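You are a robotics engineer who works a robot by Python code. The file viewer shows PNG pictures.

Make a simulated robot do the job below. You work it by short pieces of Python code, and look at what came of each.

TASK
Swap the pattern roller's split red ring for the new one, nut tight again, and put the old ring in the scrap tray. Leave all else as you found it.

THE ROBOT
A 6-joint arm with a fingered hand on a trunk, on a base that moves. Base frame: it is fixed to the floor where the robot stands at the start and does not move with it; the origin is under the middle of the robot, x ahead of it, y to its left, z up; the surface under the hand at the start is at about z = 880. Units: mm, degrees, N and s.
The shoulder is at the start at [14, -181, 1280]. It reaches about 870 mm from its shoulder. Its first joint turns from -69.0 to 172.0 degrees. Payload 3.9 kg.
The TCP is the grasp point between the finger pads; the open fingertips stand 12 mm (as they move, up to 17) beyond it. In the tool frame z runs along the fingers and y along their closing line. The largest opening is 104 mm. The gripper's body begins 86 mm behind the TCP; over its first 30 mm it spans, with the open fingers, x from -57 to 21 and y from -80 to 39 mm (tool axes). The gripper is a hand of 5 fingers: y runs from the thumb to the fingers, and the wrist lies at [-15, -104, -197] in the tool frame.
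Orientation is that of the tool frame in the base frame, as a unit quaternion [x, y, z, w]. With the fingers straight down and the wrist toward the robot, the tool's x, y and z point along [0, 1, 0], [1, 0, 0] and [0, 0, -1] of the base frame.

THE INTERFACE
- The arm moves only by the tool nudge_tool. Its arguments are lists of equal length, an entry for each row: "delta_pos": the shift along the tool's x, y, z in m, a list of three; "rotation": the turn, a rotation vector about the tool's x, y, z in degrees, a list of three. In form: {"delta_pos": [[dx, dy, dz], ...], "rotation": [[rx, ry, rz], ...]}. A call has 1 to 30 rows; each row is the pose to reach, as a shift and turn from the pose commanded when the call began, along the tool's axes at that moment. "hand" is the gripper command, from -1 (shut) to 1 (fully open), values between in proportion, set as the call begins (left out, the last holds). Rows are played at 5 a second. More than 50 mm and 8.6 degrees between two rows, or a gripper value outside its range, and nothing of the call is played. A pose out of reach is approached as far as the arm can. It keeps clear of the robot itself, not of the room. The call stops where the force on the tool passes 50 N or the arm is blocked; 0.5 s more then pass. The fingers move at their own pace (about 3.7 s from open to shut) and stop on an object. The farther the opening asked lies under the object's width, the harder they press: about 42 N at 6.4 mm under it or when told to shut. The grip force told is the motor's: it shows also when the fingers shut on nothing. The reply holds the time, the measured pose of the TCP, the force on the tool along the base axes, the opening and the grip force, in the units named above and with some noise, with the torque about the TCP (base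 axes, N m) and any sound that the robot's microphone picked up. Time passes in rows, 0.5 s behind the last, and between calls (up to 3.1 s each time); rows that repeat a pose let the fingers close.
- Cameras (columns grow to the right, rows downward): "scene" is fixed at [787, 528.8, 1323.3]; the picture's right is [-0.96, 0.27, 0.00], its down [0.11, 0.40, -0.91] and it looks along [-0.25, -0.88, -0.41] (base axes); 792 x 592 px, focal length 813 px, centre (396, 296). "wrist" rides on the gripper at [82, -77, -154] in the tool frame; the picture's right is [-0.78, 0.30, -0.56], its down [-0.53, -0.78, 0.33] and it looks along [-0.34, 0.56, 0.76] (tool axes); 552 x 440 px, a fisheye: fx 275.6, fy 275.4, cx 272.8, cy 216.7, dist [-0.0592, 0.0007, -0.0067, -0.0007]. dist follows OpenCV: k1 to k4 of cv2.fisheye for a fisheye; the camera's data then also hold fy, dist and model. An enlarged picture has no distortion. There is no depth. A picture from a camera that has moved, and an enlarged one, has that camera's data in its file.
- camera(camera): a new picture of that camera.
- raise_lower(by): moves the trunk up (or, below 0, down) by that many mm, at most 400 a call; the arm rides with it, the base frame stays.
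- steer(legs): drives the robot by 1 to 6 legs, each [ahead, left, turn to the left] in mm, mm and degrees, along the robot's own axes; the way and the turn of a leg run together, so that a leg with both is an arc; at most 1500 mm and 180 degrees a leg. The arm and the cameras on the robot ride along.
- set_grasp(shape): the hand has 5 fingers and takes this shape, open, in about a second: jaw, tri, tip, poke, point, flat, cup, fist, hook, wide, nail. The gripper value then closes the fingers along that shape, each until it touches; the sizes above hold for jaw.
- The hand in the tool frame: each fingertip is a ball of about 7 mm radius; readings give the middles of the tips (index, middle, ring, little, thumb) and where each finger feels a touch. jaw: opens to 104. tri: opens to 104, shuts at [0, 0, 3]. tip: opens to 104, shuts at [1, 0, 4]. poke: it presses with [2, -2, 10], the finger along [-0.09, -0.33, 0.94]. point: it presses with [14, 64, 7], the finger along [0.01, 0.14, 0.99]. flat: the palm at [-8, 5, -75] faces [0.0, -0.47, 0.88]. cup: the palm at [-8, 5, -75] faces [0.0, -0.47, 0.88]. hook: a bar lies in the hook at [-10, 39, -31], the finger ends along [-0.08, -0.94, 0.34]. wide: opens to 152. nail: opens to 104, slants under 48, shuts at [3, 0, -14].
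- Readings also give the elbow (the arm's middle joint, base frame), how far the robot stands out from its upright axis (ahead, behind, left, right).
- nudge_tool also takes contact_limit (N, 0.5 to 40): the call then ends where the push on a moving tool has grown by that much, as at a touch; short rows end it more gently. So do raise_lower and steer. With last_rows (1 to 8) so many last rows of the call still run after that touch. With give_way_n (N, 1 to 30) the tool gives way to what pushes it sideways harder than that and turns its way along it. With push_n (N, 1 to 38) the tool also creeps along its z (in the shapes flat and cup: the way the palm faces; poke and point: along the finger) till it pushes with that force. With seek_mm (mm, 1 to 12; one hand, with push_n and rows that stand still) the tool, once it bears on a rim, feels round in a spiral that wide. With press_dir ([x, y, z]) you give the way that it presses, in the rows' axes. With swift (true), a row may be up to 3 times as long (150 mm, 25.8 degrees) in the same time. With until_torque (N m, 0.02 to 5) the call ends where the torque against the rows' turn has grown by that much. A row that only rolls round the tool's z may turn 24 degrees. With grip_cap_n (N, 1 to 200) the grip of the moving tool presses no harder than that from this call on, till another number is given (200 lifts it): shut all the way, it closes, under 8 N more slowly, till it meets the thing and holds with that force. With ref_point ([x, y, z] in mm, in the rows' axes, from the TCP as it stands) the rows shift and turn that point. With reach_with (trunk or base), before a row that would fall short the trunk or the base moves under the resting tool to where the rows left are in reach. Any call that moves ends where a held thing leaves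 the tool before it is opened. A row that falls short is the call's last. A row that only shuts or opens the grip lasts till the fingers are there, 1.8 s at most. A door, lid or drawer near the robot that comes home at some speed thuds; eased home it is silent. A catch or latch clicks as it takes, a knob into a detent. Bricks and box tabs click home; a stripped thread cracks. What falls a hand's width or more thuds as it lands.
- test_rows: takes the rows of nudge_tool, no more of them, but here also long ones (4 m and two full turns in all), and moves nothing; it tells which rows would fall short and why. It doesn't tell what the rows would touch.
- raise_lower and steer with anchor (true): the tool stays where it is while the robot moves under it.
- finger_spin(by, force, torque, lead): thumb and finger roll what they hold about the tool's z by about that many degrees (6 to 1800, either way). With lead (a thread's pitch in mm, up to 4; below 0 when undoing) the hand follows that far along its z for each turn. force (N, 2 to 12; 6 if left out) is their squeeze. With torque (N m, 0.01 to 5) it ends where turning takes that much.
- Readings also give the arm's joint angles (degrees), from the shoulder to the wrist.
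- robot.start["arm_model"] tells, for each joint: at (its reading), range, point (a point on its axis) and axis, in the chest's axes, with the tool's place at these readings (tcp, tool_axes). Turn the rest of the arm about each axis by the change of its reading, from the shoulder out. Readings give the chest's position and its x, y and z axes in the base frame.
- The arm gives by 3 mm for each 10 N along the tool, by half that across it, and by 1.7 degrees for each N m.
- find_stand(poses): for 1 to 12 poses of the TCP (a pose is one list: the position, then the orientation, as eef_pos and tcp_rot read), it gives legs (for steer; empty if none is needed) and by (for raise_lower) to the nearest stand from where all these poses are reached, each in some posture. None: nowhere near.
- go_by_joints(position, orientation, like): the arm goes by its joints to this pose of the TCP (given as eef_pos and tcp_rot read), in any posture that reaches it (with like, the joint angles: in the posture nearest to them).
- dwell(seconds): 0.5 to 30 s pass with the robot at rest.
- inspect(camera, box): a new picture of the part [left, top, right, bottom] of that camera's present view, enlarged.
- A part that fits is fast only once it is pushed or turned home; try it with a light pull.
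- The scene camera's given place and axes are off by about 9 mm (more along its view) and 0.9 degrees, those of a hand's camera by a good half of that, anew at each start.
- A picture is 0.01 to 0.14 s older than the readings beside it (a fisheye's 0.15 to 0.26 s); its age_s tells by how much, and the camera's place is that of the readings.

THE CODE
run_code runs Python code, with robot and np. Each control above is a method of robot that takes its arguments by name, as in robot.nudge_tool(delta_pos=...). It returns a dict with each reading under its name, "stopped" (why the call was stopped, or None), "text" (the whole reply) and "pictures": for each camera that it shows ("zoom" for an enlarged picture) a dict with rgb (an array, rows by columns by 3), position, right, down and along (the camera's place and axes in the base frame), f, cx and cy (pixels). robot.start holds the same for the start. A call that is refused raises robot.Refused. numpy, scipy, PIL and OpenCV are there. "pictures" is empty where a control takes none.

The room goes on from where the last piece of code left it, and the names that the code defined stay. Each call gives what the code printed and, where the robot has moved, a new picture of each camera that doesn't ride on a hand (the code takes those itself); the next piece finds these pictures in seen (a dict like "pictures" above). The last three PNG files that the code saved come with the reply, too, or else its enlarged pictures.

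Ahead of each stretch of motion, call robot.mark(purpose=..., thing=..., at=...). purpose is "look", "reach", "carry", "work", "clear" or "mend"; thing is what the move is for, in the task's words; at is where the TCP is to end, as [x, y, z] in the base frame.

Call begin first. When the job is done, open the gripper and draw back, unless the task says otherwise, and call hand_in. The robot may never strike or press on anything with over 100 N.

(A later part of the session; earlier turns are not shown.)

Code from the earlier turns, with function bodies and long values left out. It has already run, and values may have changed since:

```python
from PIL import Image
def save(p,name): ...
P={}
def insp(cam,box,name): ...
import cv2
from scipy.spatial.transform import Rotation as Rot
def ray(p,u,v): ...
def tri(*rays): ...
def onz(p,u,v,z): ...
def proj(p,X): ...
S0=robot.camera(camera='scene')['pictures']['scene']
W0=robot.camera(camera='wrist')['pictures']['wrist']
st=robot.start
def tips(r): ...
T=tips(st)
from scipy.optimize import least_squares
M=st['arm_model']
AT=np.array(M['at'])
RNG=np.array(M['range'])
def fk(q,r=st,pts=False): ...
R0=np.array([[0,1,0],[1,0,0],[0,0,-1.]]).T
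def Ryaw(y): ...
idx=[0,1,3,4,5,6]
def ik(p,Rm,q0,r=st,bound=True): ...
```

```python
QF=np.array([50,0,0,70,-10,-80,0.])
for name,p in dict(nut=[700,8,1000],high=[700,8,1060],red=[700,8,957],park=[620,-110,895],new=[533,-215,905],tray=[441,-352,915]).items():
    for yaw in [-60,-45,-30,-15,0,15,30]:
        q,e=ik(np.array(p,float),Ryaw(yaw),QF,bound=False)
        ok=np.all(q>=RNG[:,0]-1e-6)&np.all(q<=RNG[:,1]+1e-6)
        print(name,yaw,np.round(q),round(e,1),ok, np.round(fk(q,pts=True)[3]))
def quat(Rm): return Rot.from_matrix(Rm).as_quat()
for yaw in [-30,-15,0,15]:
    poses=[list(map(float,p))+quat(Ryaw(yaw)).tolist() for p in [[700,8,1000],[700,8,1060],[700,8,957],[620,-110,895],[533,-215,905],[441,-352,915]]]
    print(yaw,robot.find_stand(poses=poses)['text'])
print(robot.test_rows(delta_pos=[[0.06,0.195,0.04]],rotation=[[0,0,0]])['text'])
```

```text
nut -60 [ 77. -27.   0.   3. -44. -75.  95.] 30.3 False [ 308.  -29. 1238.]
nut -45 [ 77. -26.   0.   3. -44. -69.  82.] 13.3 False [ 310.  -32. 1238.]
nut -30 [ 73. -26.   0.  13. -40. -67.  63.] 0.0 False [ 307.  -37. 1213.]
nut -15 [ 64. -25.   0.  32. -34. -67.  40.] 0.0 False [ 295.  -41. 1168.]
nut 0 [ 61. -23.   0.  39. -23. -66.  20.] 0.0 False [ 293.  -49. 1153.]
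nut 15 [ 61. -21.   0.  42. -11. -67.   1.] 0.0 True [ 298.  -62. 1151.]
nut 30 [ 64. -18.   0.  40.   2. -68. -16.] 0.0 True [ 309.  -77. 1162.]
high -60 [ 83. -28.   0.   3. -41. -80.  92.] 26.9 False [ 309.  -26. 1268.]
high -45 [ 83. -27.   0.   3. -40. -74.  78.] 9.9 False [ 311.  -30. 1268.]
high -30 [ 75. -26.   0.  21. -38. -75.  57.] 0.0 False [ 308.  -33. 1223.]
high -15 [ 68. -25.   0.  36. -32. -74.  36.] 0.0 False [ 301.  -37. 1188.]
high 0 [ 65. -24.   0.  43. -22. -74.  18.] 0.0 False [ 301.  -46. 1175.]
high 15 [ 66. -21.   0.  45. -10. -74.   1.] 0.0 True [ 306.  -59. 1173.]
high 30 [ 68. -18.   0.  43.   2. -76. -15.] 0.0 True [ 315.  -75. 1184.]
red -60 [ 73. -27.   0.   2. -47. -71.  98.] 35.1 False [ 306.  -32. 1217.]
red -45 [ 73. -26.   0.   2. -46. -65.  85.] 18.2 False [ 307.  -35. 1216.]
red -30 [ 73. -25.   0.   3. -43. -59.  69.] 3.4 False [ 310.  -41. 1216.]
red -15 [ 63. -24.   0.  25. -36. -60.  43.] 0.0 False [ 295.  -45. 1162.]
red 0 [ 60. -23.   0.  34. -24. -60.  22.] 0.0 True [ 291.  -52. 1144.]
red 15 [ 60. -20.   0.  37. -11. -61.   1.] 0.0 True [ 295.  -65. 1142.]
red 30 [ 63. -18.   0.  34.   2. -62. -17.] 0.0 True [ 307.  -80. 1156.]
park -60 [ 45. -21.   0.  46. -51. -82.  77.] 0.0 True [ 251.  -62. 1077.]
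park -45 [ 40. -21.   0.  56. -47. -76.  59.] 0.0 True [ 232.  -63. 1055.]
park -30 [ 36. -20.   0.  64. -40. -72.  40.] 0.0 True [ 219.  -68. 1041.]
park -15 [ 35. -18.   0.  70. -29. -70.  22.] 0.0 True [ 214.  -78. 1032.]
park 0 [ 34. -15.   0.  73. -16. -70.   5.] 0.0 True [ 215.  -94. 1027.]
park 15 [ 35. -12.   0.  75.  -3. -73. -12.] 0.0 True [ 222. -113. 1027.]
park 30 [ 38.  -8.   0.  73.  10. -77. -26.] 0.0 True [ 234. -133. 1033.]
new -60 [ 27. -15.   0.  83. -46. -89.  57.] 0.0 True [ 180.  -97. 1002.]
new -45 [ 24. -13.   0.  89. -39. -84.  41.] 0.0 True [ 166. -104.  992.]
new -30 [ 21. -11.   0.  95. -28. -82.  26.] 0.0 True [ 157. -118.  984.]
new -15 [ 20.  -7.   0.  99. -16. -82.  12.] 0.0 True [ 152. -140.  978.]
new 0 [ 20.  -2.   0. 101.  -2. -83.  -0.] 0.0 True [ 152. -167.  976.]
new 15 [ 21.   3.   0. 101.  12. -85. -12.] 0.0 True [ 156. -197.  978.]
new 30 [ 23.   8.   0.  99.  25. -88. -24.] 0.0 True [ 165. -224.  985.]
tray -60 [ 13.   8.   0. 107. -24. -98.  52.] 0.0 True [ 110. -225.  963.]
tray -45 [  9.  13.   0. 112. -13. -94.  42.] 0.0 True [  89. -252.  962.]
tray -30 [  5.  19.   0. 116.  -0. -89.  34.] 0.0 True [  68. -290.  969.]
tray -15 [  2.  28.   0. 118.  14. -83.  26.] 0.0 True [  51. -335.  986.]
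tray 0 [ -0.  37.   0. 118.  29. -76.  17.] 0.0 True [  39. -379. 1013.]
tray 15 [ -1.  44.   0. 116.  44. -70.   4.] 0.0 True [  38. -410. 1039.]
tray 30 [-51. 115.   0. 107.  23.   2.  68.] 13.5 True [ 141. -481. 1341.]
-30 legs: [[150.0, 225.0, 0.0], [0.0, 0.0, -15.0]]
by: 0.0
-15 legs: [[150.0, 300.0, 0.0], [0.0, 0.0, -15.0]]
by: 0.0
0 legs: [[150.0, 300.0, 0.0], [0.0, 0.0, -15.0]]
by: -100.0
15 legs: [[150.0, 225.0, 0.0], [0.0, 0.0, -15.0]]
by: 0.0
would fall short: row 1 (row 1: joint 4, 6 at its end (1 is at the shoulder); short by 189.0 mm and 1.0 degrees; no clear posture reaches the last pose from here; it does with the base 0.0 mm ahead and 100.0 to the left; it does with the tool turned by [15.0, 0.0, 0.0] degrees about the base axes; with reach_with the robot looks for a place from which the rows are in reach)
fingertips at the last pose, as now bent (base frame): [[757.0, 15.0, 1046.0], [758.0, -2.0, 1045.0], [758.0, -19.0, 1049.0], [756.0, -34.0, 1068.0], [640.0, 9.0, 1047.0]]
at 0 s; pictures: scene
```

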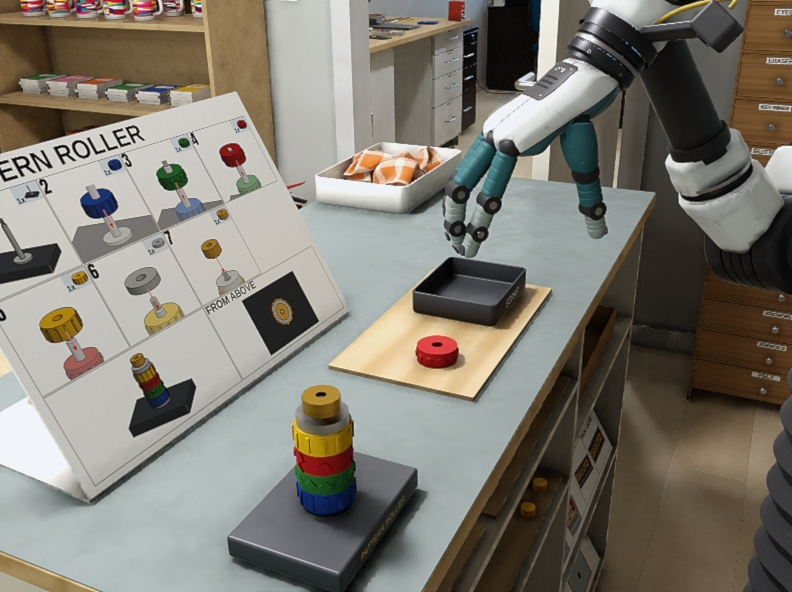

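```python
def stand(bx,by,h,dz=0):
    Q=Rot.from_euler('z',h,degrees=True).as_matrix()
    return {'chest position':Q@np.array(st['chest position'])+[bx,by,dz],'chest axes':(Q@np.array(st['chest axes']).T).T}
nrm=np.array([0.76,-0.65]); edge=426
pl=dict(nut=[700,8,1000],high=[700,8,1088],red=[700,8,957],park=[620,-110,895],new=[533,-205,905],tray=[441,-352,915])
for b in [(150,225,-15),(150,250,-20),(170,250,-25),(200,260,-30),(160,220,-25)]:
    s=stand(*b); print('stand',b,'dist to edge',edge-nrm@b[:2])
    for name,p in pl.items():
        for yaw in ([-40,-10,20] if name in('nut',) else [-10] if name in('high','red') else [-10,-35] if name!='tray' else [-35,-50]):
            q,e=ik(np.array(p,float),Ryaw(yaw),QF,r=s,bound=False); el=fk(q,s,pts=True)[3]
            print('  ',name,yaw,np.round(q),round(e,1),np.round(el),'elbow off edge',round(edge-nrm@el[:2]))
print('table corner',onz(W0,138,105,887))
```

```text
stand (150, 225, -15) dist to edge 458.25
   nut -40 [ 38. -29.   0.  80. -44. -85.  27.] 0.0 [ 349.  153. 1064.] elbow off edge 260
   nut -10 [ 37. -24.   0.  88. -21. -87.  -3.] 0.0 [ 348.  125. 1051.] elbow off edge 243
   nut 20 [ 40. -15.   0.  88.   5. -96. -27.] 0.0 [ 358.   74. 1050.] elbow off edge 202
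   high -10 [ 47. -25.   0.  90. -22. -99.  -3.] 0.0 [ 382.  119. 1090.] elbow off edge 213
   red -10 [ 33. -23.   0.  86. -20. -81.  -3.] 0.0 [ 332.  124. 1036.] elbow off edge 254
   park -10 [ 21.  -3.   0.  98.   0. -82.  -5.] 0.0 [258.  27. 978.] elbow off edge 247
   park -35 [ 21. -10.   0.  94. -22. -79.  18.] 0.0 [268.  68. 983.] elbow off edge 266
   new -10 [ 10.  23.   0. 111.  24. -81.   4.] 0.0 [157. -99. 982.] elbow off edge 242
   new -35 [ 11.  12.   0. 109.  -1. -85.  21.] 0.0 [185. -43. 965.] elbow off edge 258
   tray -35 [-45. 101.   0. 106.  22. -28.  96.] 0.0 [  97. -284. 1299.] elbow off edge 168
   tray -50 [-49. 107.   0. 109.  22. -38. 115.] 0.0 [ 127. -282. 1319.] elbow off edge 146
stand (150, 250, -20) dist to edge 474.5
   nut -40 [ 40. -31.   0.  75. -43. -82.  25.] 0.0 [ 349.  165. 1074.] elbow off edge 269
   nut -10 [ 39. -25.   0.  83. -19. -86.  -6.] 0.0 [ 347.  137. 1062.] elbow off edge 251
   nut 20 [ 43. -17.   0.  82.   6. -94. -30.] 0.0 [ 357.   88. 1065.] elbow off edge 212
   high -10 [ 49. -26.   0.  85. -20. -97.  -5.] 0.0 [ 378.  130. 1100.] elbow off edge 223
   red -10 [ 36. -24.   0.  81. -19. -80.  -5.] 0.0 [ 334.  137. 1048.] elbow off edge 262
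   park -10 [ 25.  -5.   0.  92.   1. -80.  -9.] 0.0 [265.  48. 990.] elbow off edge 256
   park -35 [ 25. -12.   0.  89. -21. -77.  14.] 0.0 [274.  86. 994.] elbow off edge 274
   new -10 [ 17.  18.   0. 104.  23. -82.  -5.] 0.0 [176. -59. 983.] elbow off edge 254
   new -35 [ 17.   8.   0. 103.  -1. -83.  15.] 0.0 [198. -11. 972.] elbow off edge 268
   tray -35 [  7.  44.   0. 100.  31. -69.  23.] 0.0 [  76. -161. 1046.] elbow off edge 264
   tray -50 [ 10.  38.   0. 100.  18. -77.  36.] 0.0 [  98. -140. 1025.] elbow off edge 261
stand (170, 250, -25) dist to edge 459.3
   nut -40 [ 37. -37.   0.  76. -46. -80.  22.] 0.0 [ 354.  183. 1080.] elbow off edge 276
   nut -10 [ 37. -31.   0.  84. -22. -85. -10.] 0.0 [ 354.  155. 1068.] elbow off edge 258
   nut 20 [ 42. -23.   0.  83.   3. -95. -33.] 0.0 [ 364.  104. 1068.] elbow off edge 217
   high -10 [ 47. -32.   0.  86. -23. -96.  -9.] 0.0 [ 383.  146. 1105.] elbow off edge 230
   red -10 [ 34. -30.   0.  82. -22. -79.  -9.] 0.0 [ 341.  156. 1054.] elbow off edge 268
   park -10 [ 25. -10.   0.  92.  -1. -81. -14.] 0.0 [277.  68. 993.] elbow off edge 259
   park -35 [ 24. -17.   0.  89. -24. -76.  10.] 0.0 [285. 106. 999.] elbow off edge 278
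   new -10 [ 19.  12.   0. 103.  20. -84. -10.] 0.0 [194. -35. 979.] elbow off edge 256
   new -35 [ 18.   3.   0. 103.  -3. -83.   9.] 0.0 [215.  13. 971.] elbow off edge 271
   tray -35 [ 13.  37.   0.  99.  29. -73.  16.] 0.0 [  98. -135. 1025.] elbow off edge 264
   tray -50 [ 14.  31.   0.  99.  15. -79.  29.] 0.0 [ 120. -114. 1009.] elbow off edge 261
stand (200, 260, -30) dist to edge 443.0
   nut -40 [ 33. -42.   0.  80. -49. -79.  16.] 0.0 [ 367.  212. 1084.] elbow off edge 284
   nut -10 [ 34. -36.   0.  87. -24. -86. -15.] 0.0 [ 369.  180. 1072.] elbow off edge 263
   nut 20 [ 40. -27.   0.  86.   1. -97. -38.] 0.0 [ 379.  125. 1068.] elbow off edge 219
   high -10 [ 44. -37.   0.  89. -25. -97. -14.] 0.0 [ 398.  169. 1107.] elbow off edge 233
   red -10 [ 31. -35.   0.  85. -23. -80. -15.] 0.0 [ 356.  181. 1057.] elbow off edge 273
   park -10 [ 24. -14.   0.  94.  -1. -82. -19.] 0.0 [294.  88. 993.] elbow off edge 260
   park -35 [ 22. -21.   0.  91. -24. -75.   4.] 0.0 [ 302.  129. 1000.] elbow off edge 280
   new -10 [ 19.   9.   0. 104.  21. -86. -15.] 0.0 [210. -14. 977.] elbow off edge 257
   new -35 [ 18.   0.   0. 103.  -3. -84.   4.] 0.0 [232.  33. 971.] elbow off edge 271
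   tray -35 [ 16.  33.   0.  98.  29. -75.   9.] 0.0 [ 120. -110. 1018.] elbow off edge 264
   tray -50 [ 17.  28.   0.  98.  15. -79.  22.] 0.0 [ 140.  -91. 1004.] elbow off edge 260
stand (160, 220, -25) dist to edge 447.40000000000003
   nut -40 [ 37. -40.   0.  73. -50. -79.  25.] 0.0 [ 344.  170. 1090.] elbow off edge 275
   nut -10 [ 37. -35.   0.  81. -27. -82.  -8.] 0.0 [ 345.  146. 1078.] elbow off edge 259
   nut 20 [ 42. -27.   0.  81.  -1. -93. -33.] 0.0 [ 357.   97. 1076.] elbow off edge 218
   high -10 [ 47. -36.   0.  83. -27. -94.  -7.] 0.0 [ 372.  139. 1114.] elbow off edge 233
   red -10 [ 34. -34.   0.  79. -26. -76.  -8.] 0.0 [ 332.  146. 1063.] elbow off edge 268
   park -10 [ 24. -16.   0.  92.  -6. -79. -14.] 0.0 [275.  66. 998.] elbow off edge 260
   park -35 [ 23. -22.   0.  88. -29. -74.  11.] 0.0 [ 281.  103. 1006.] elbow off edge 279
   new -10 [ 18.   6.   0. 105.  14. -86. -11.] 0.0 [199. -33. 973.] elbow off edge 253
   new -35 [ 18.  -3.   0. 103.  -9. -84.   8.] 0.0 [218.  16. 970.] elbow off edge 270
   tray -35 [ 12.  32.   0. 103.  24. -77.  17.] 0.0 [  97. -145. 1010.] elbow off edge 258
   tray -50 [ 14.  26.   0. 103.  10. -82.  28.] 0.0 [ 122. -122.  995.] elbow off edge 254
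table corner [717.27 174.91 887.  ]
at 0 s; pictures: none, as the robot has not moved
```

```python
pl=[('nut',[700,8,1000],0),('nut',[700,8,1000],-25),('nut',[700,8,1000],30),('high',[700,8,1088],0),('park',[620,-110,895],-15),('new',[533,-205,905],-30),('tray',[441,-352,915],-50),('trayh',[441,-352,980],-50)]
for b in [(80,160,0),(100,200,0),(100,220,-5),(120,230,-8),(130,260,-10),(150,300,-15),(130,280,-15)]:
    s=stand(*b); print('stand',b,'dist to edge',edge-nrm@b[:2])
    q0=QF
    for name,p,yaw in pl:
        q,e=ik(np.array(p,float),Ryaw(yaw),q0,r=s,bound=False); q0=q
        print('  ',name,yaw,np.round(q),round(e,1))
```

```text
stand (80, 160, 0) dist to edge 469.2
   nut 0 [ 41. -11.   0.  84. -11. -87.   1.] 0.0
   nut -25 [ 42. -16.   0.  78. -31. -86.  25.] 0.0
   nut 30 [ 44.  -3.   0.  83.  14. -93. -24.] 0.0
   high 0 [ 50. -11.   0.  86. -11. -98.   1.] 0.0
   park -15 [ 21.   3.   0.  96.  -6. -80.  14.] 0.0
   new -30 [  6.  21.   0. 112.   1. -86.  34.] 0.0
   tray -50 [-30.  77.   0. 116.  24. -67.  94.] 10.0
   trayh -50 [-17.  76.   0. 120.  32. -82.  86.] 30.2
stand (100, 200, 0) dist to edge 480.0
   nut 0 [ 38.  -6.   0.  91.  -6. -91.  -0.] 0.0
   nut -25 [ 39. -12.   0.  85. -26. -89.  22.] 0.0
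   nut 30 [ 41.   3.   0.  89.  20. -96. -23.] 0.0
   high 0 [  48.   -6.    0.   92.   -6. -102.   -0.] 0.0
   park -15 [ 17.  11.   0. 101.   1. -81.  16.] 0.0
   new -30 [ -0.  34.   0. 114.  11. -81.  41.] 0.0
   tray -50 [-31.  78.   0. 110.  26. -65.  92.] 29.5
   trayh -50 [-17.  78.   0. 114.  35. -81.  82.] 50.5
stand (100, 220, -5) dist to edge 493.0
   nut 0 [ 41.  -9.   0.  86.  -6. -89.  -3.] 0.0
   nut -25 [ 41. -15.   0.  81. -26. -87.  19.] 0.0
   nut 30 [ 45.  -1.   0.  83.  19. -94. -27.] 0.0
   high 0 [  50.   -9.    0.   87.   -6. -100.   -3.] 0.0
   park -15 [ 21.   7.   0.  95.   0. -79.  10.] 0.0
   new -30 [  8.  26.   0. 109.   9. -82.  31.] 0.0
   tray -50 [-29.  79.   0. 109.  29. -56.  86.] 1.4
   trayh -50 [-16.  79.   0. 112.  37. -71.  77.] 22.2
stand (120, 230, -8) dist to edge 484.3
   nut 0 [ 40. -11.   0.  88.  -7. -90.  -6.] 0.0
   nut -25 [ 39. -17.   0.  84. -28. -87.  16.] 0.0
   nut 30 [ 43.  -3.   0.  85.  19. -96. -29.] 0.0
   high 0 [  49.  -12.    0.   90.   -7. -101.   -5.] 0.0
   park -15 [ 21.   5.   0.  97.   1. -80.   7.] 0.0
   new -30 [  8.  25.   0. 109.   9. -82.  28.] 0.0
   tray -50 [-20.  70.   0. 108.  28. -61.  73.] 0.0
   trayh -50 [-16.  79.   0. 112.  38. -68.  75.] 17.7
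stand (130, 260, -10) dist to edge 496.2
   nut 0 [ 40.  -9.   0.  89.  -3. -91.  -8.] 0.0
   nut -25 [ 39. -16.   0.  85. -25. -87.  14.] 0.0
   nut 30 [ 44.  -1.   0.  85.  22. -97. -31.] 0.0
   high 0 [  49.  -10.    0.   91.   -3. -102.   -7.] 0.0
   park -15 [ 21.   8.   0.  96.   4. -79.   5.] 0.0
   new -30 [  9.  28.   0. 107.  13. -80.  27.] 0.0
   tray -50 [-13.  65.   0. 103.  30. -62.  63.] 0.0
   trayh -50 [-16.  81.   0. 108.  41. -63.  71.] 11.9
stand (150, 300, -15) dist to edge 507.0
   nut 0 [ 40.  -9.   0.  88.  -0. -91. -12.] 0.0
   nut -25 [ 39. -16.   0.  85. -22. -87.  10.] 0.0
   nut 30 [ 45.  -2.   0.  82.  24. -98. -35.] 0.0
   high 0 [  50.   -9.    0.   90.   -0. -102.  -10.] 0.0
   park -15 [ 24.   8.   0.  93.   8. -79.   0.] 0.0
   new -30 [ 13.  27.   0. 102.  16. -78.  20.] 0.0
   tray -50 [  2.  54.   0.  95.  29. -66.  43.] 0.0
   trayh -50 [  1.  64.   0. 101.  38. -69.  49.] 0.0
stand (130, 280, -15) dist to edge 509.2
   nut 0 [ 43. -12.   0.  83.  -3. -88. -11.] 0.0
   nut -25 [ 42. -18.   0.  80. -24. -85.  12.] 0.0
   nut 30 [ 47.  -5.   0.  78.  21. -95. -35.] 0.0
   high 0 [ 51. -13.   0.  85.  -3. -99.  -9.] 0.0
   park -15 [ 26.   4.   0.  90.   4. -78.  -0.] 0.0
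   new -30 [ 16.  21.   0. 100.  11. -80.  18.] 0.0
   tray -50 [  7.  48.   0.  95.  24. -71.  41.] 0.0
   trayh -50 [  8.  55.   0. 101.  31. -77.  44.] 0.0
at 0 s; pictures: none, as the robot has not moved
```

```python
im=W0['rgb'].copy()
for t in [0,.5,1]:
    for a in np.linspace(0,2*np.pi,60):
        u=proj(W0,[150*t+295*np.cos(a),305*t+295*np.sin(a),0]); cv2.circle(im,(int(u[0]),int(u[1])),1,(255,0,0),-1)
Image.fromarray(im).resize((1104,880)).save('a.png')
def insp(cam,box,name,show=True):
    r=robot.inspect(camera=cam,box=[int(round(b)) for b in box]); p=r['pictures']['zoom']; p['cam']=cam; P[name]=p
    if show: save(p,name+'.png')
    return p
insp('wrist',[168,105,268,213],'w0_base'); insp('wrist',[275,70,415,190],'w0_plan')
insp('wrist',[230,270,320,360],'w0_board',False); insp('wrist',[285,345,380,440],'w0_tray',False); insp('wrist',[270,150,360,240],'w0_fing',False)
insp('scene',[435,170,520,265],'s0_fing',False); insp('scene',[555,170,640,265],'s0_thumb',False)
insp('scene',[215,440,435,592],'s0_base',False)
r=robot.camera(camera='wrist'); print(r['text'])
```

```text
taken
at 0 s; pictures: a.png, w0_base.png, w0_plan.png
```

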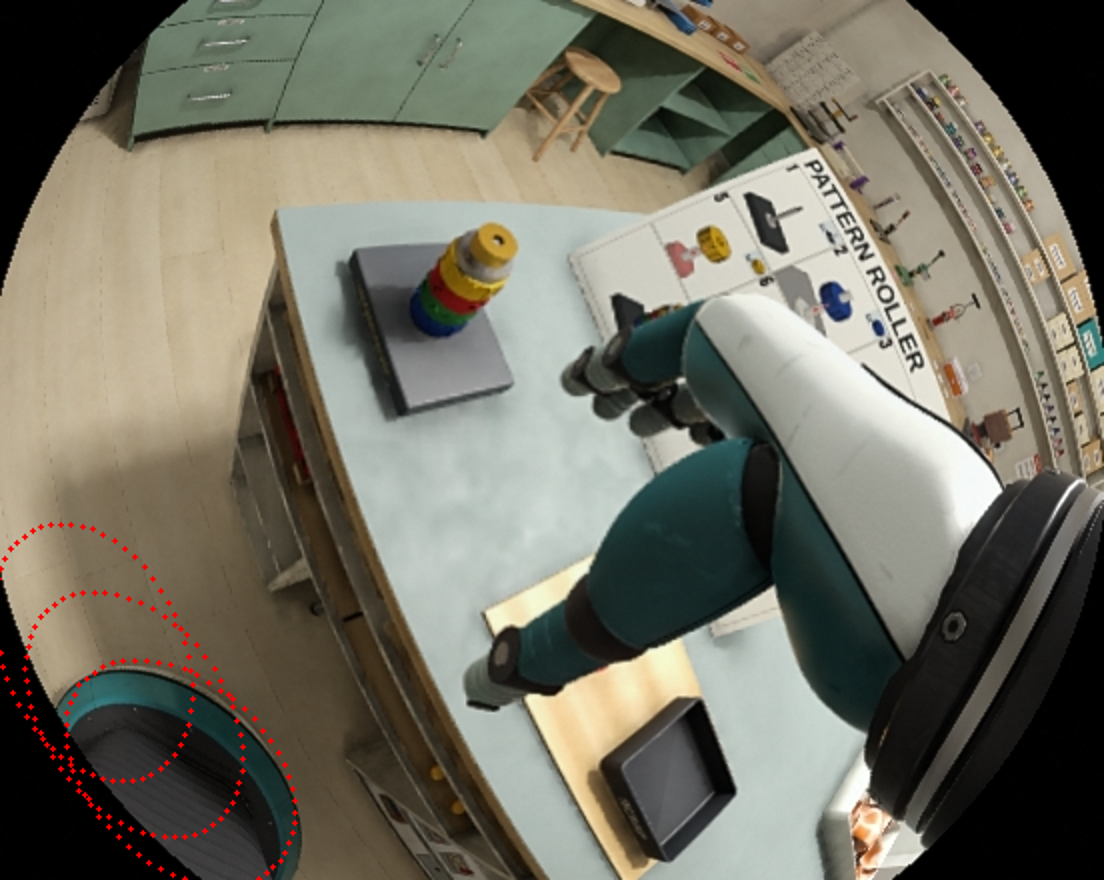

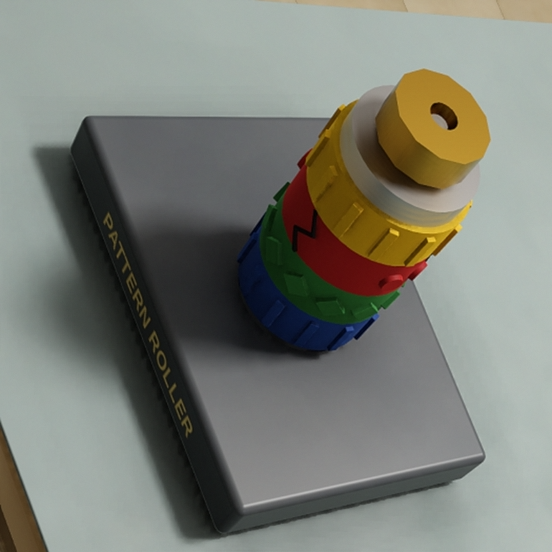

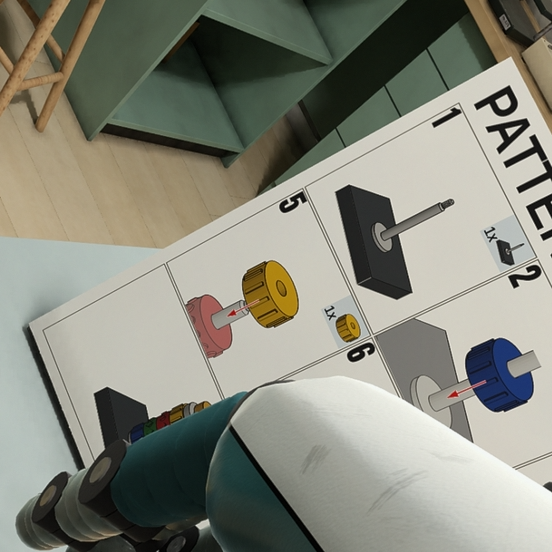

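```python
robot.mark(purpose='reach',thing='nut',at=[617,108,1088])
r=robot.steer(legs=[[104,325,-17]]); print(r['text']); R1=r
W1=robot.camera(camera='wrist')['pictures']['wrist']
Image.fromarray(W1['rgb']).resize((1104,880),Image.LANCZOS).save('a.png')
def around(cam,p,X,half,name,show=True):
    u=proj(p,X); H,Wd=p['rgb'].shape[:2]
    return insp(cam,[max(0,u[0]-half),max(0,u[1]-half),min(Wd,u[0]+half),min(H,u[1]+half)],name,show)
around('wrist',W1,[700,8,950],75,'w1_base')
```

```text
clock: 2.9
eef_pos: [617.3, 99.2, 1088.0]
tcp_rot: [0.808, 0.59, -0.001, 0.002]
wrist_force: [-0.5, -0.5, 0.8]
wrist_torque: [0.01, 0.0, 0.02]
gripper_width: 104.0
grasp_force: 0.1
shape: jaw
fingertips: [[5.8, 57.7, 3.5], [-11.4, 59.5, 3.0], [-28.2, 58.6, -0.3], [-43.9, 57.0, -18.9], [0.2, -59.1, 2.0]]
joint angles: [35.4, -14.4, 0.0, 117.1, 163.9, 113.7, 172.5]
elbow: [330.6, 141.4, 1030.3]
trunk travel left (down, up): [-382.0, 75.0]
robot x, y, heading: [152.8, 301.3, -17.9]
stands out: [581.0, 286.0, 290.0, 284.0]
chest position: [127.6, 310.4, 1278.9]
chest axes: [[0.9522, -0.3051, -0.0171], [0.3052, 0.9523, 0.0014], [0.0159, -0.0066, 0.9999]]
at 3 s; pictures: scene, a.png, w1_base.png
```

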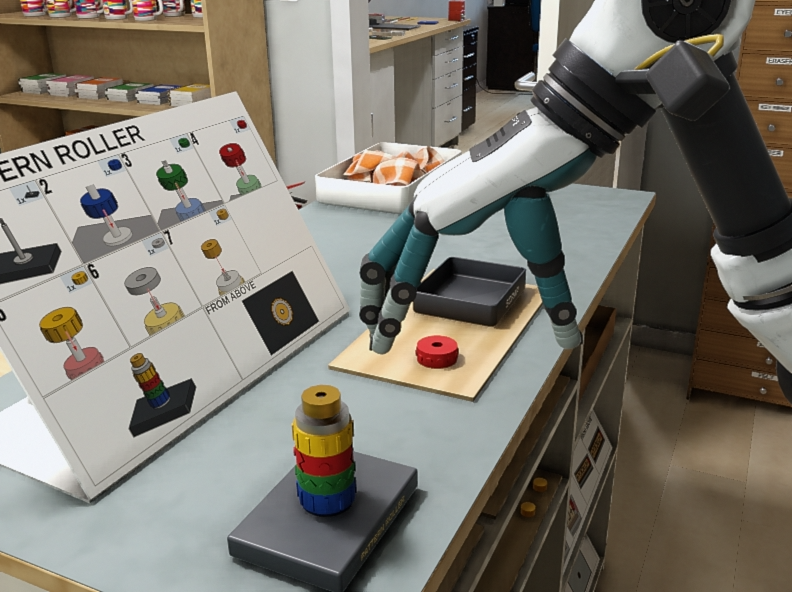

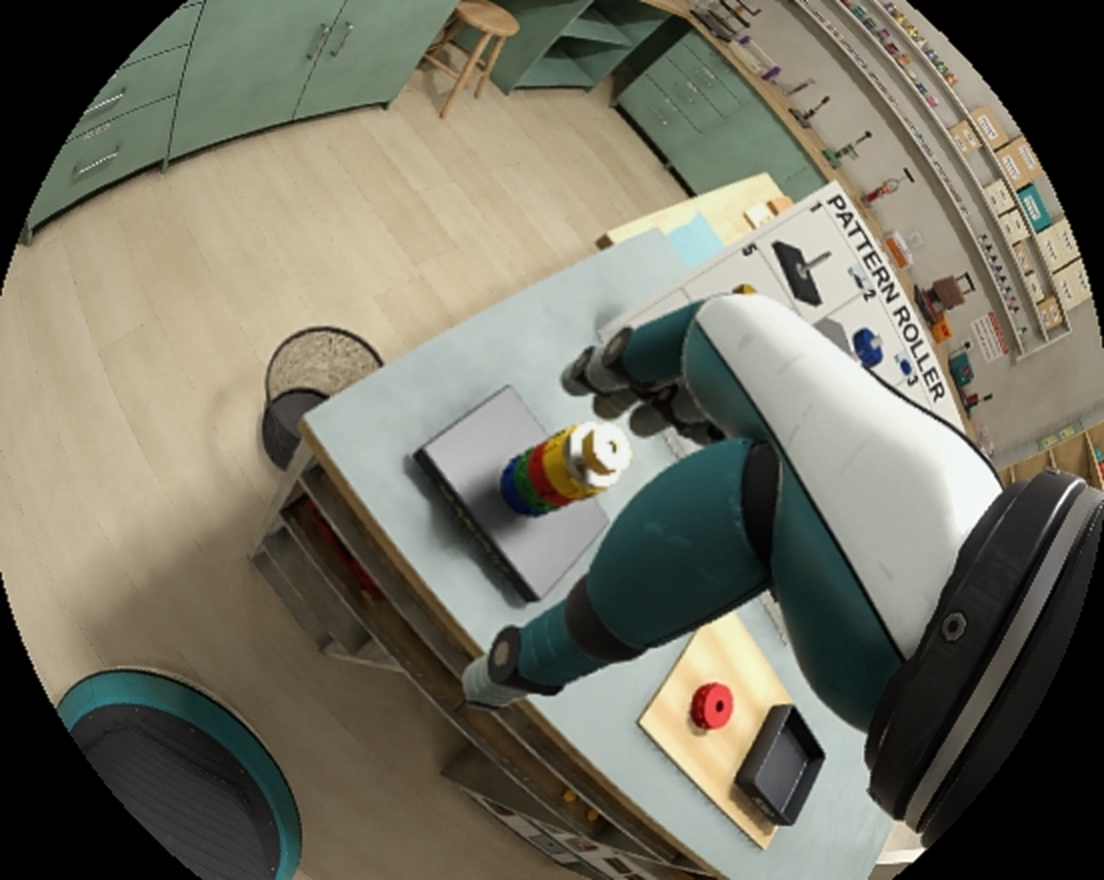

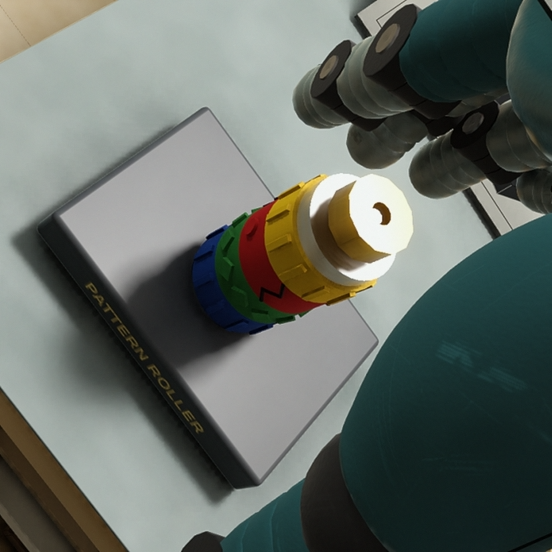

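```python
insp('wrist',[275,200,330,255],'w1_nut'); insp('wrist',[312,305,422,430],'w1_board'); insp('scene',[350,250,600,380],'s1_hand')
insp('wrist',[340,80,480,220],'w1_plan',False)
for t in tips(R1): print(t, proj(P['s1_hand'],t))
q,e=ik(np.array([700,8,1085.]),Ryaw(0),QF,r=R1); print(q,e)
q0=np.array(R1['joint angles'])
print(fk(q0,R1)[0])
for t in np.linspace(0,1,9): print(fk(q0+(q-q0)*t,R1)[0])
```

```text
[ 674.03   87.14 1084.6 ] [ 90.08 383.9 ]
[ 670.51   70.21 1085.17] [ 85.86 342.39]
[ 664.53   54.5  1088.53] [ 94.44 292.36]
[ 658.21   40.11 1107.19] [105.26 181.9 ]
[ 561.07  117.38 1085.88] [675.7  374.59]
[  50.19  -12.37    0.     86.9    -1.48 -100.28  -11.72] 1.6316914033777967e-13
[ 614.91  101.5  1088.46]
[ 614.91  101.5  1088.46]
[ 662.6   -25.04 1140.88]
[ 661.66 -111.48 1247.51]
[ 653.73 -109.42 1370.13]
[ 679.69  -28.13 1443.95]
[ 740.97   68.88 1421.24]
[ 793.91  111.99 1310.33]
[ 785.72   78.98 1173.83]
[ 700.    8. 1085.]
at 3 s; pictures: w1_nut.png, w1_board.png, s1_hand.png
```

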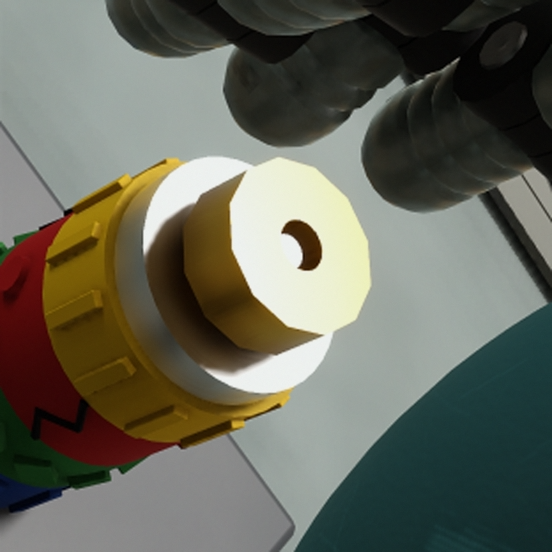

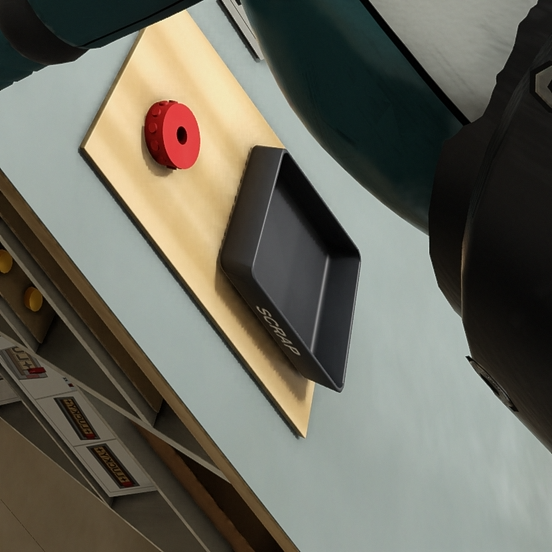

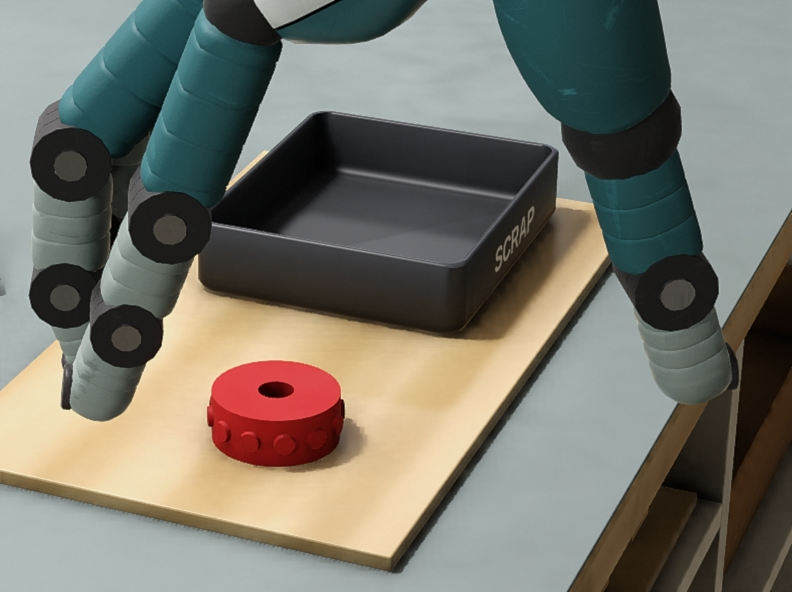

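```python
print('nut',tri(ray(P['w1_nut'],301,244.5),ray(P['w_stack'],377,156)), tri(ray(P['w1_nut'],301,244.5),ray(P['s_stack'],381,77)))
robot.mark(purpose='reach',thing='nut',at=[698,10,1080])
try:
    r=robot.go_by_joints(position=[698,10,1080],orientation=quat(Ryaw(0)).tolist(),like=[50,-12,0,87,-1,-100,-12]); print(r['text'])
    r=robot.set_grasp(shape='tip'); print(r['text']); R2=r
    W2=robot.camera(camera='wrist')['pictures']['wrist']
    Image.fromarray(W2['rgb']).resize((1104,880),Image.LANCZOS).save('a.png')
except robot.Refused as e: print('refused',e)
```

```text
nut (array([ 700.78,    6.35, 1012.38]), [1.2103375612243075, 1.2103375612243616]) (array([ 700.64,    6.27, 1007.9 ]), [4.433912626230467, 4.433912626230431])
refused it found no way there; nothing moved
at 3 s; pictures: scene
```

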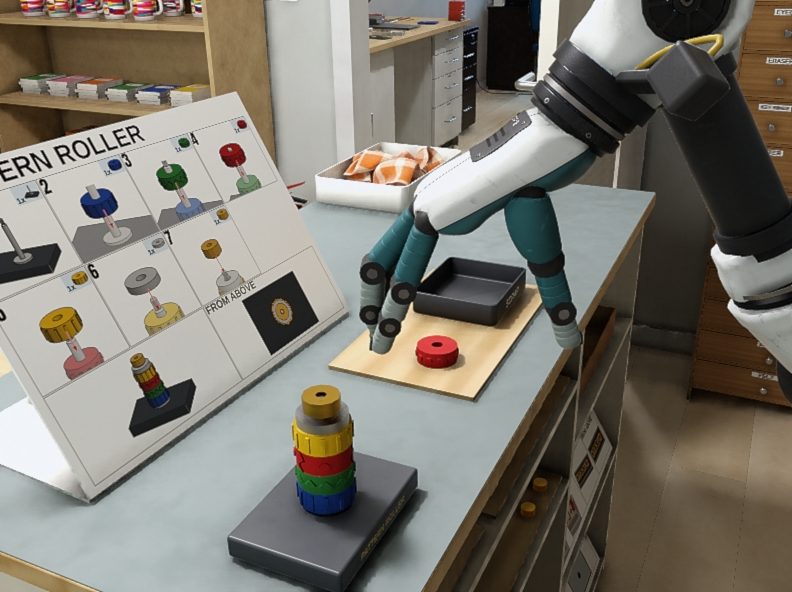

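```python
def segd(p,a,b):
    t=np.clip((p-a)@(b-a)/((b-a)@(b-a)),0,1); return np.linalg.norm(p-a-t*(b-a))
def pathinfo(qa,qb):
    ps=np.array([fk(qa+(qb-qa)*t,R1)[0] for t in np.linspace(0,1,21)])
    return max(segd(p,ps[0],ps[-1]) for p in ps), ps[:,2].min(), ps[:,2].max(), np.linalg.norm(np.diff(ps,axis=0),axis=1).sum(), max(ps[:,:2]@nrm), ps[-1]
qT=q.copy(); res=[]
for q1 in [20,28,35,42]:
  for q4 in [85,92,100]:
    for f in [.5,.65,.8,1]:
      for q6 in [-15,-30,-45]:
        qm=np.array([q1,-12,0,q4,q0[4]+(qT[4]-q0[4])*f,q6,q0[6]+(qT[6]-q0[6])*f])
        a=pathinfo(q0,qm); b=pathinfo(qm,qT)
        if a[0]<165 and b[0]<165 and min(a[1],b[1])>1078: res.append((a[3]+b[3],qm,a,b))
res.sort(key=lambda x:x[0])
for x in res[:12]: print(round(x[0]),np.round(x[1]),np.round(x[2][:5]),np.round(x[2][5]),np.round(x[3][:5]))
def torows(r,poses):
    Rc=Rot.from_quat(r['tcp_rot']).as_matrix(); pc=np.array(r['eef_pos'])
    return dict(delta_pos=[(Rc.T@(np.array(p)-pc)/1000).tolist() for p,_ in poses],rotation=[Rot.from_matrix(Rc.T@Rm).as_rotvec(degrees=True).tolist() for _,Rm in poses])
print(robot.test_rows(**torows(R1,[([698,10,1080],Ryaw(0))]))['text'])
```

```text
767 [ 20. -12.   0. 100.  81. -15.  80.] [ 161. 1085. 1225.  452.  578.] [ 727.   41. 1190.] [ 116. 1080. 1198.  316.  528.]
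would fall short: row 1 (row 1: joint 4, 5, 6 at its end (1 is at the shoulder); short by 119.0 mm and 18.0 degrees; another posture of the arm reaches the last pose; with reach_with the robot looks for a place from which the rows are in reach)
fingertips at the last pose, as now bent (base frame): [[755.0, 18.0, 1078.0], [756.0, 1.0, 1077.0], [756.0, -16.0, 1081.0], [754.0, -31.0, 1100.0], [638.0, 12.0, 1079.0]]
at 3 s; pictures: scene
```

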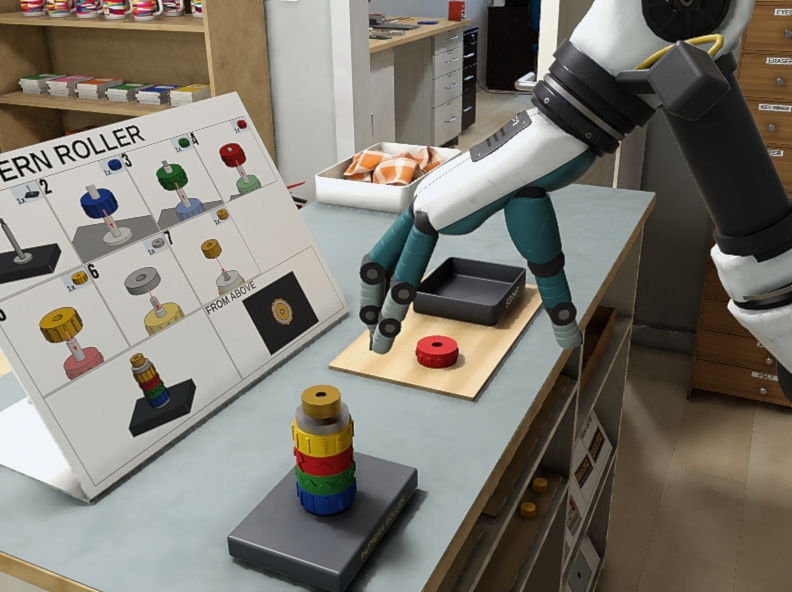

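```python
hull=np.array([[x,y,z] for x in(-58,24) for y in(-68,74) for z in(-129,11)]+[[110,-77,-154],[82,-105,-154],[82,-77,-125]],float)
qT,e=ik(np.array([698,10,1080.]),Ryaw(0),QF,r=R1)
qm=np.array([21,-12,0,100,84,-20,82.])
for qa,qb in[(q0,qm),(qm,qT)]:
    print(np.round(pathinfo(qa,qb)[:5]),[round((fk(qa+(qb-qa)*t,R1)[0]+hull@fk(qa+(qb-qa)*t,R1)[1].T)[:,2].min()) for t in np.linspace(0,1,11)])
pm,Rmid=fk(qm,R1)
robot.mark(purpose='reach',thing='nut',at=[698,10,1080])
try:
    r=robot.go_by_joints(position=pm.tolist(),orientation=quat(Rmid).tolist(),like=qm.tolist()); print(r['text'])
    if r['stopped'] is None:
        r=robot.go_by_joints(position=[698,10,1080],orientation=quat(Ryaw(0)).tolist(),like=qT.tolist()); print(r['text'])
        r=robot.set_grasp(shape='tip'); print(r['text']); R2=r
        W2=robot.camera(camera='wrist')['pictures']['wrist']
        Image.fromarray(W2['rgb']).resize((1104,880),Image.LANCZOS).save('a.png')
except robot.Refused as e: print('refused',e)
```

```text
[ 171. 1087. 1238.  464.  580.] [1077, 1061, 1058, 1070, 1079, 1056, 1047, 1052, 1068, 1083, 1046]
[ 112. 1076. 1206.  318.  525.] [1046, 1050, 1061, 1078, 1093, 1069, 1044, 1031, 1032, 1045, 1069]
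refused it found no way there; nothing moved
at 3 s; pictures: scene
```

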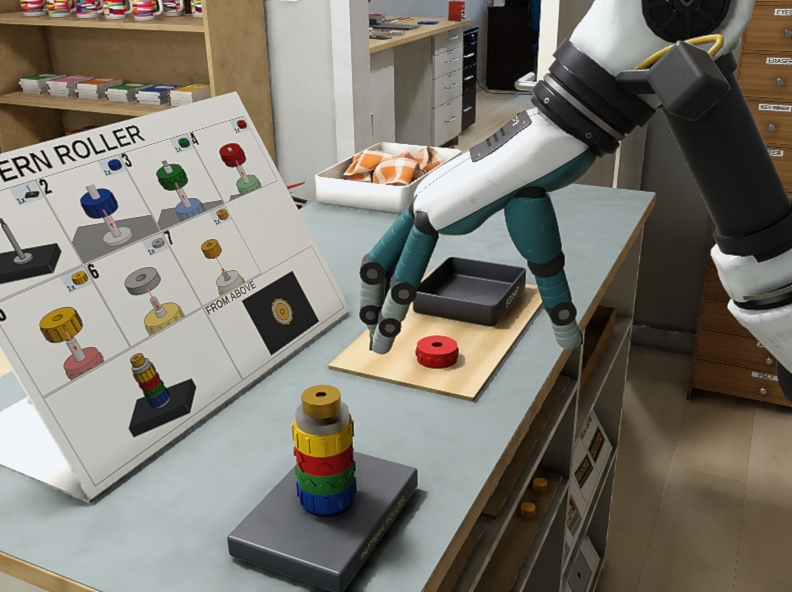

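```python
def jpath(qs,n):
    from scipy.interpolate import CubicSpline
    cs=CubicSpline(np.linspace(0,1,len(qs)),np.array(qs),bc_type='natural')
    return cs(np.linspace(0,1,n+1))[1:]
for qm in [np.array([21,-12,0,100,84,-20,82.]),np.array([25,-4,0,98,84,-5,82.])]:
    Q=jpath([q0,qm,qT],30)
    print(robot.test_rows(**torows(R1,[fk(x,R1) for x in Q]))['text'])
    ps=[fk(x,R1) for x in Q]
    print(np.round([p for p,_ in ps][::3]))
    print(np.round([Rot.from_matrix(ps[i][1].T@ps[i+1][1]).magnitude()*57.3 for i in range(29)],1))
```

```text
would fall short: row 1, 2, 3, 4, 5, 6, 7, 8, 9, 10, 11, 12, 13, 14, 15, 16, 17, 18, 19, 20, 21, 22, 23, 24, 25, 26, 27, 28, 29, 30 (row 1: the arm would meet the robot's body; short by 23.0 mm and 6.0 degrees; another posture of the arm reaches the last pose; with reach_with the robot looks for a place from which the rows are in reach)
fingertips at the last pose, as now bent (base frame): [[755.0, 18.0, 1078.0], [756.0, 1.0, 1077.0], [756.0, -16.0, 1081.0], [754.0, -31.0, 1100.0], [638.0, 12.0, 1079.0]]
[[ 635.   66. 1082.]
 [ 665.  -35. 1089.]
 [ 674.  -90. 1134.]
 [ 688.  -73. 1188.]
 [ 713.    0. 1212.]
 [ 735.   88. 1190.]
 [ 748.  147. 1139.]
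 [ 751.  158. 1085.]
 [ 744.  121. 1053.]
 [ 723.   56. 1057.]]
[10.9 11.6 12.2 12.8 13.2 13.6 13.9 14.1 14.2 14.2 14.1 14.  13.9 13.7
 13.5 13.2 13.  12.8 12.5 12.2 12.  11.6 11.3 11.  10.6 10.2  9.8  9.3
  8.8]
would fall short: row 15 (row 15: the arm would meet the robot's body; short by 28.0 mm and 329.0 degrees; another posture of the arm reaches the last pose; with reach_with the robot looks for a place from which the rows are in reach)
fingertips at the last pose, as now bent (base frame): [[755.0, 18.0, 1078.0], [756.0, 1.0, 1077.0], [756.0, -16.0, 1081.0], [754.0, -31.0, 1100.0], [638.0, 12.0, 1079.0]]
[[ 631.   62. 1080.]
 [ 652.  -54. 1081.]
 [ 654. -131. 1123.]
 [ 666. -141. 1183.]
 [ 697.  -90. 1221.]
 [ 735.  -12. 1215.]
 [ 764.   54. 1174.]
 [ 775.   85. 1119.]
 [ 765.   74. 1077.]
 [ 733.   38. 1067.]]
[10.6 11.2 11.9 12.4 12.9 13.3 13.6 13.9 14.  14.1 14.1 14.1 14.  13.8
 13.7 13.5 13.2 13.  12.8 12.5 12.2 11.9 11.6 11.2 10.9 10.4 10.   9.6
  9.1]
at 3 s; pictures: scene
```

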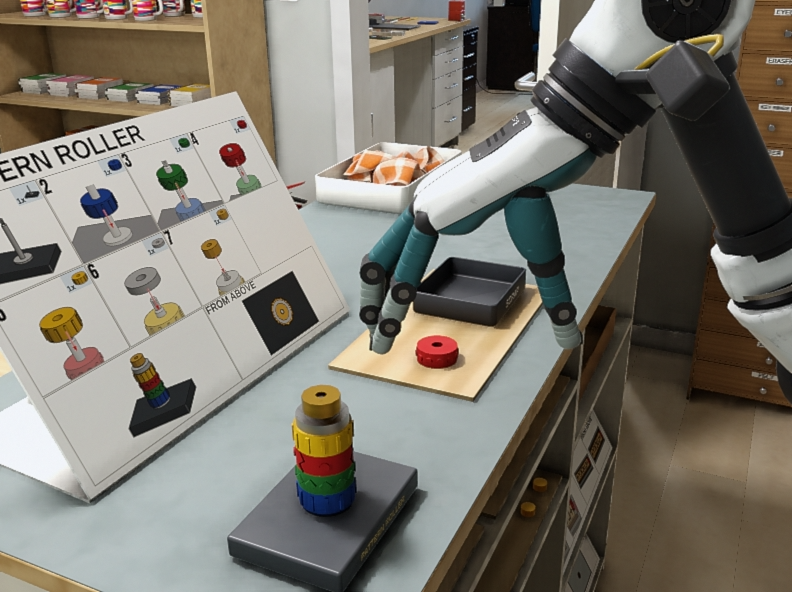

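```python
def clear(qa,qb):
    H=np.concatenate([fk(qa+(qb-qa)*t,R1)[0]+hull@fk(qa+(qb-qa)*t,R1)[1].T for t in np.linspace(0,1,21)])
    return H[:,2].min(), (H[:,:2]@nrm).max()
res=[]
for q1 in [22,26,30,35]:
 for q2 in [-5,0]:
  for q4 in [88,94,100,106]:
    for f in [.35,.42,.5]:
      for q6 in [-15,-25]:
        qm=np.array([q1,q2,0,q4,q0[4]+(qT[4]-q0[4])*f,q6,q0[6]+(qT[6]-q0[6])*f])
        a=pathinfo(q0,qm); b=pathinfo(qm,qT)
        if a[0]<185 and b[0]<185 and min(a[1],b[1])>1070: res.append((a[3]+b[3],qm,a,b))
res.sort(key=lambda x:x[0])
for x in res[:14]: print(round(x[0]),np.round(x[1]),np.round(x[2][:5]),np.round(x[2][5]),np.round(x[3][:5]),np.round(clear(q0,x[1])),np.round(clear(x[1],qT)))
```

```text
711 [ 22.  -5.   0.  88. 106. -15. 108.] [ 106. 1079. 1138.  361.  614.] [ 757.   -1. 1107.] [ 141. 1071. 1158.  350.  576.] [960. 669.] [960. 630.]
722 [ 22.   0.   0.  94. 106. -25. 108.] [ 121. 1086. 1197.  409.  609.] [ 733.    8. 1161.] [ 124. 1072. 1178.  313.  551.] [1013.  665.] [1013.  630.]
724 [ 22.   0.   0.  94. 106. -15. 108.] [  96. 1083. 1180.  379.  613.] [ 734.  -30. 1155.] [ 138. 1074. 1186.  345.  577.] [1002.  671.] [1007.  633.]
728 [ 22.   0.   0.  94.  94. -25.  95.] [ 143. 1085. 1206.  452.  608.] [ 735.   10. 1151.] [ 111. 1070. 1159.  276.  552.] [1000.  670.] [999. 633.]
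729 [ 22.   0.   0.  94.  94. -15.  95.] [ 117. 1083. 1192.  421.  610.] [ 733.  -29. 1153.] [ 124. 1073. 1171.  308.  576.] [1003.  675.] [1003.  645.]
730 [ 26.   0.   0.  88. 106. -25. 108.] [ 118. 1086. 1193.  411.  624.] [ 758.    0. 1155.] [ 126. 1073. 1174.  319.  576.] [1007.  679.] [1007.  634.]
730 [ 22.  -5.   0.  94. 106. -15. 108.] [ 105. 1084. 1179.  370.  605.] [ 741.   -1. 1160.] [ 140. 1075. 1195.  360.  564.] [1001.  661.] [1003.  628.]
733 [ 22.  -5.   0.  94. 106. -25. 108.] [ 132. 1086. 1197.  402.  602.] [ 739.   37. 1168.] [ 119. 1073. 1187.  331.  537.] [1013.  656.] [1015.  626.]
734 [ 26.   0.   0.  88. 106. -15. 108.] [  94. 1084. 1176.  382.  629.] [ 759.  -38. 1149.] [ 141. 1075. 1183.  351.  601.] [1001.  686.] [1004.  657.]
735 [ 22.  -5.   0.  94.  94. -15.  95.] [ 126. 1083. 1190.  412.  603.] [ 741.    1. 1157.] [ 128. 1074. 1179.  323.  562.] [1007.  666.] [1007.  630.]
735 [ 26.   0.   0.  88.  94. -25.  95.] [ 141. 1085. 1203.  454.  623.] [ 759.    2. 1145.] [ 112. 1071. 1156.  281.  576.] [995. 684.] [994. 640.]
737 [ 22.   0.   0.  94.  81. -15.  80.] [ 142. 1082. 1207.  473.  605.] [ 735.  -26. 1145.] [ 108. 1072. 1152.  264.  576.] [986. 676.] [986. 653.]
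738 [ 26.   0.   0.  88.  94. -15.  95.] [ 116. 1083. 1188.  424.  626.] [ 758.  -37. 1146.] [ 127. 1074. 1167.  314.  600.] [996. 691.] [996. 668.]
738 [ 22.  -5.   0.  94.  94. -25.  95.] [ 153. 1086. 1205.  444.  601.] [ 741.   39. 1158.] [ 106. 1071. 1169.  294.  538.] [1009.  662.] [1009.  627.]
at 3 s; pictures: none, as the robot has not moved
```

```python
qm=np.array([27,0,0,95,100,-22,101.])
print(pathinfo(q0,qm),pathinfo(qm,qT),clear(q0,qm),clear(qm,qT))
assert min(clear(q0,qm)[0],clear(qm,qT)[0])>1035
pm,Rmid=fk(qm,R1)
robot.mark(purpose='reach',thing='nut',at=[698,10,1080])
try:
    r=robot.go_by_joints(position=pm.tolist(),orientation=quat(Rmid).tolist(),like=qm.tolist()); print(r['text'])
    if r['stopped'] is None:
        r=robot.go_by_joints(position=[698,10,1080],orientation=quat(Ryaw(0)).tolist(),like=qT.tolist()); print(r['text'])
        r=robot.set_grasp(shape='tip'); print(r['text']); R2=r
        W2=robot.camera(camera='wrist')['pictures']['wrist']
        Image.fromarray(W2['rgb']).resize((1104,880),Image.LANCZOS).save('a.png')
except robot.Refused as e: print('refused',e)
```

```text
(np.float64(126.89045083546849), np.float64(1088.0406043847677), np.float64(1248.4865752863664), np.float64(444.8095492908293), np.float64(611.6168759457069), array([ 738.25,   -3.59, 1219.91])) (np.float64(122.51354052294947), np.float64(1077.9234719922301), np.float64(1226.5695297756952), np.float64(330.49948793793857), np.float64(563.4002040992048), array([ 698.,   10., 1080.])) (np.float64(1055.3912905100158), np.float64(671.7758828750237)) (np.float64(1036.4197716333363), np.float64(634.7738585651038))
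refused it found no way there; nothing moved
at 3 s; pictures: scene
```

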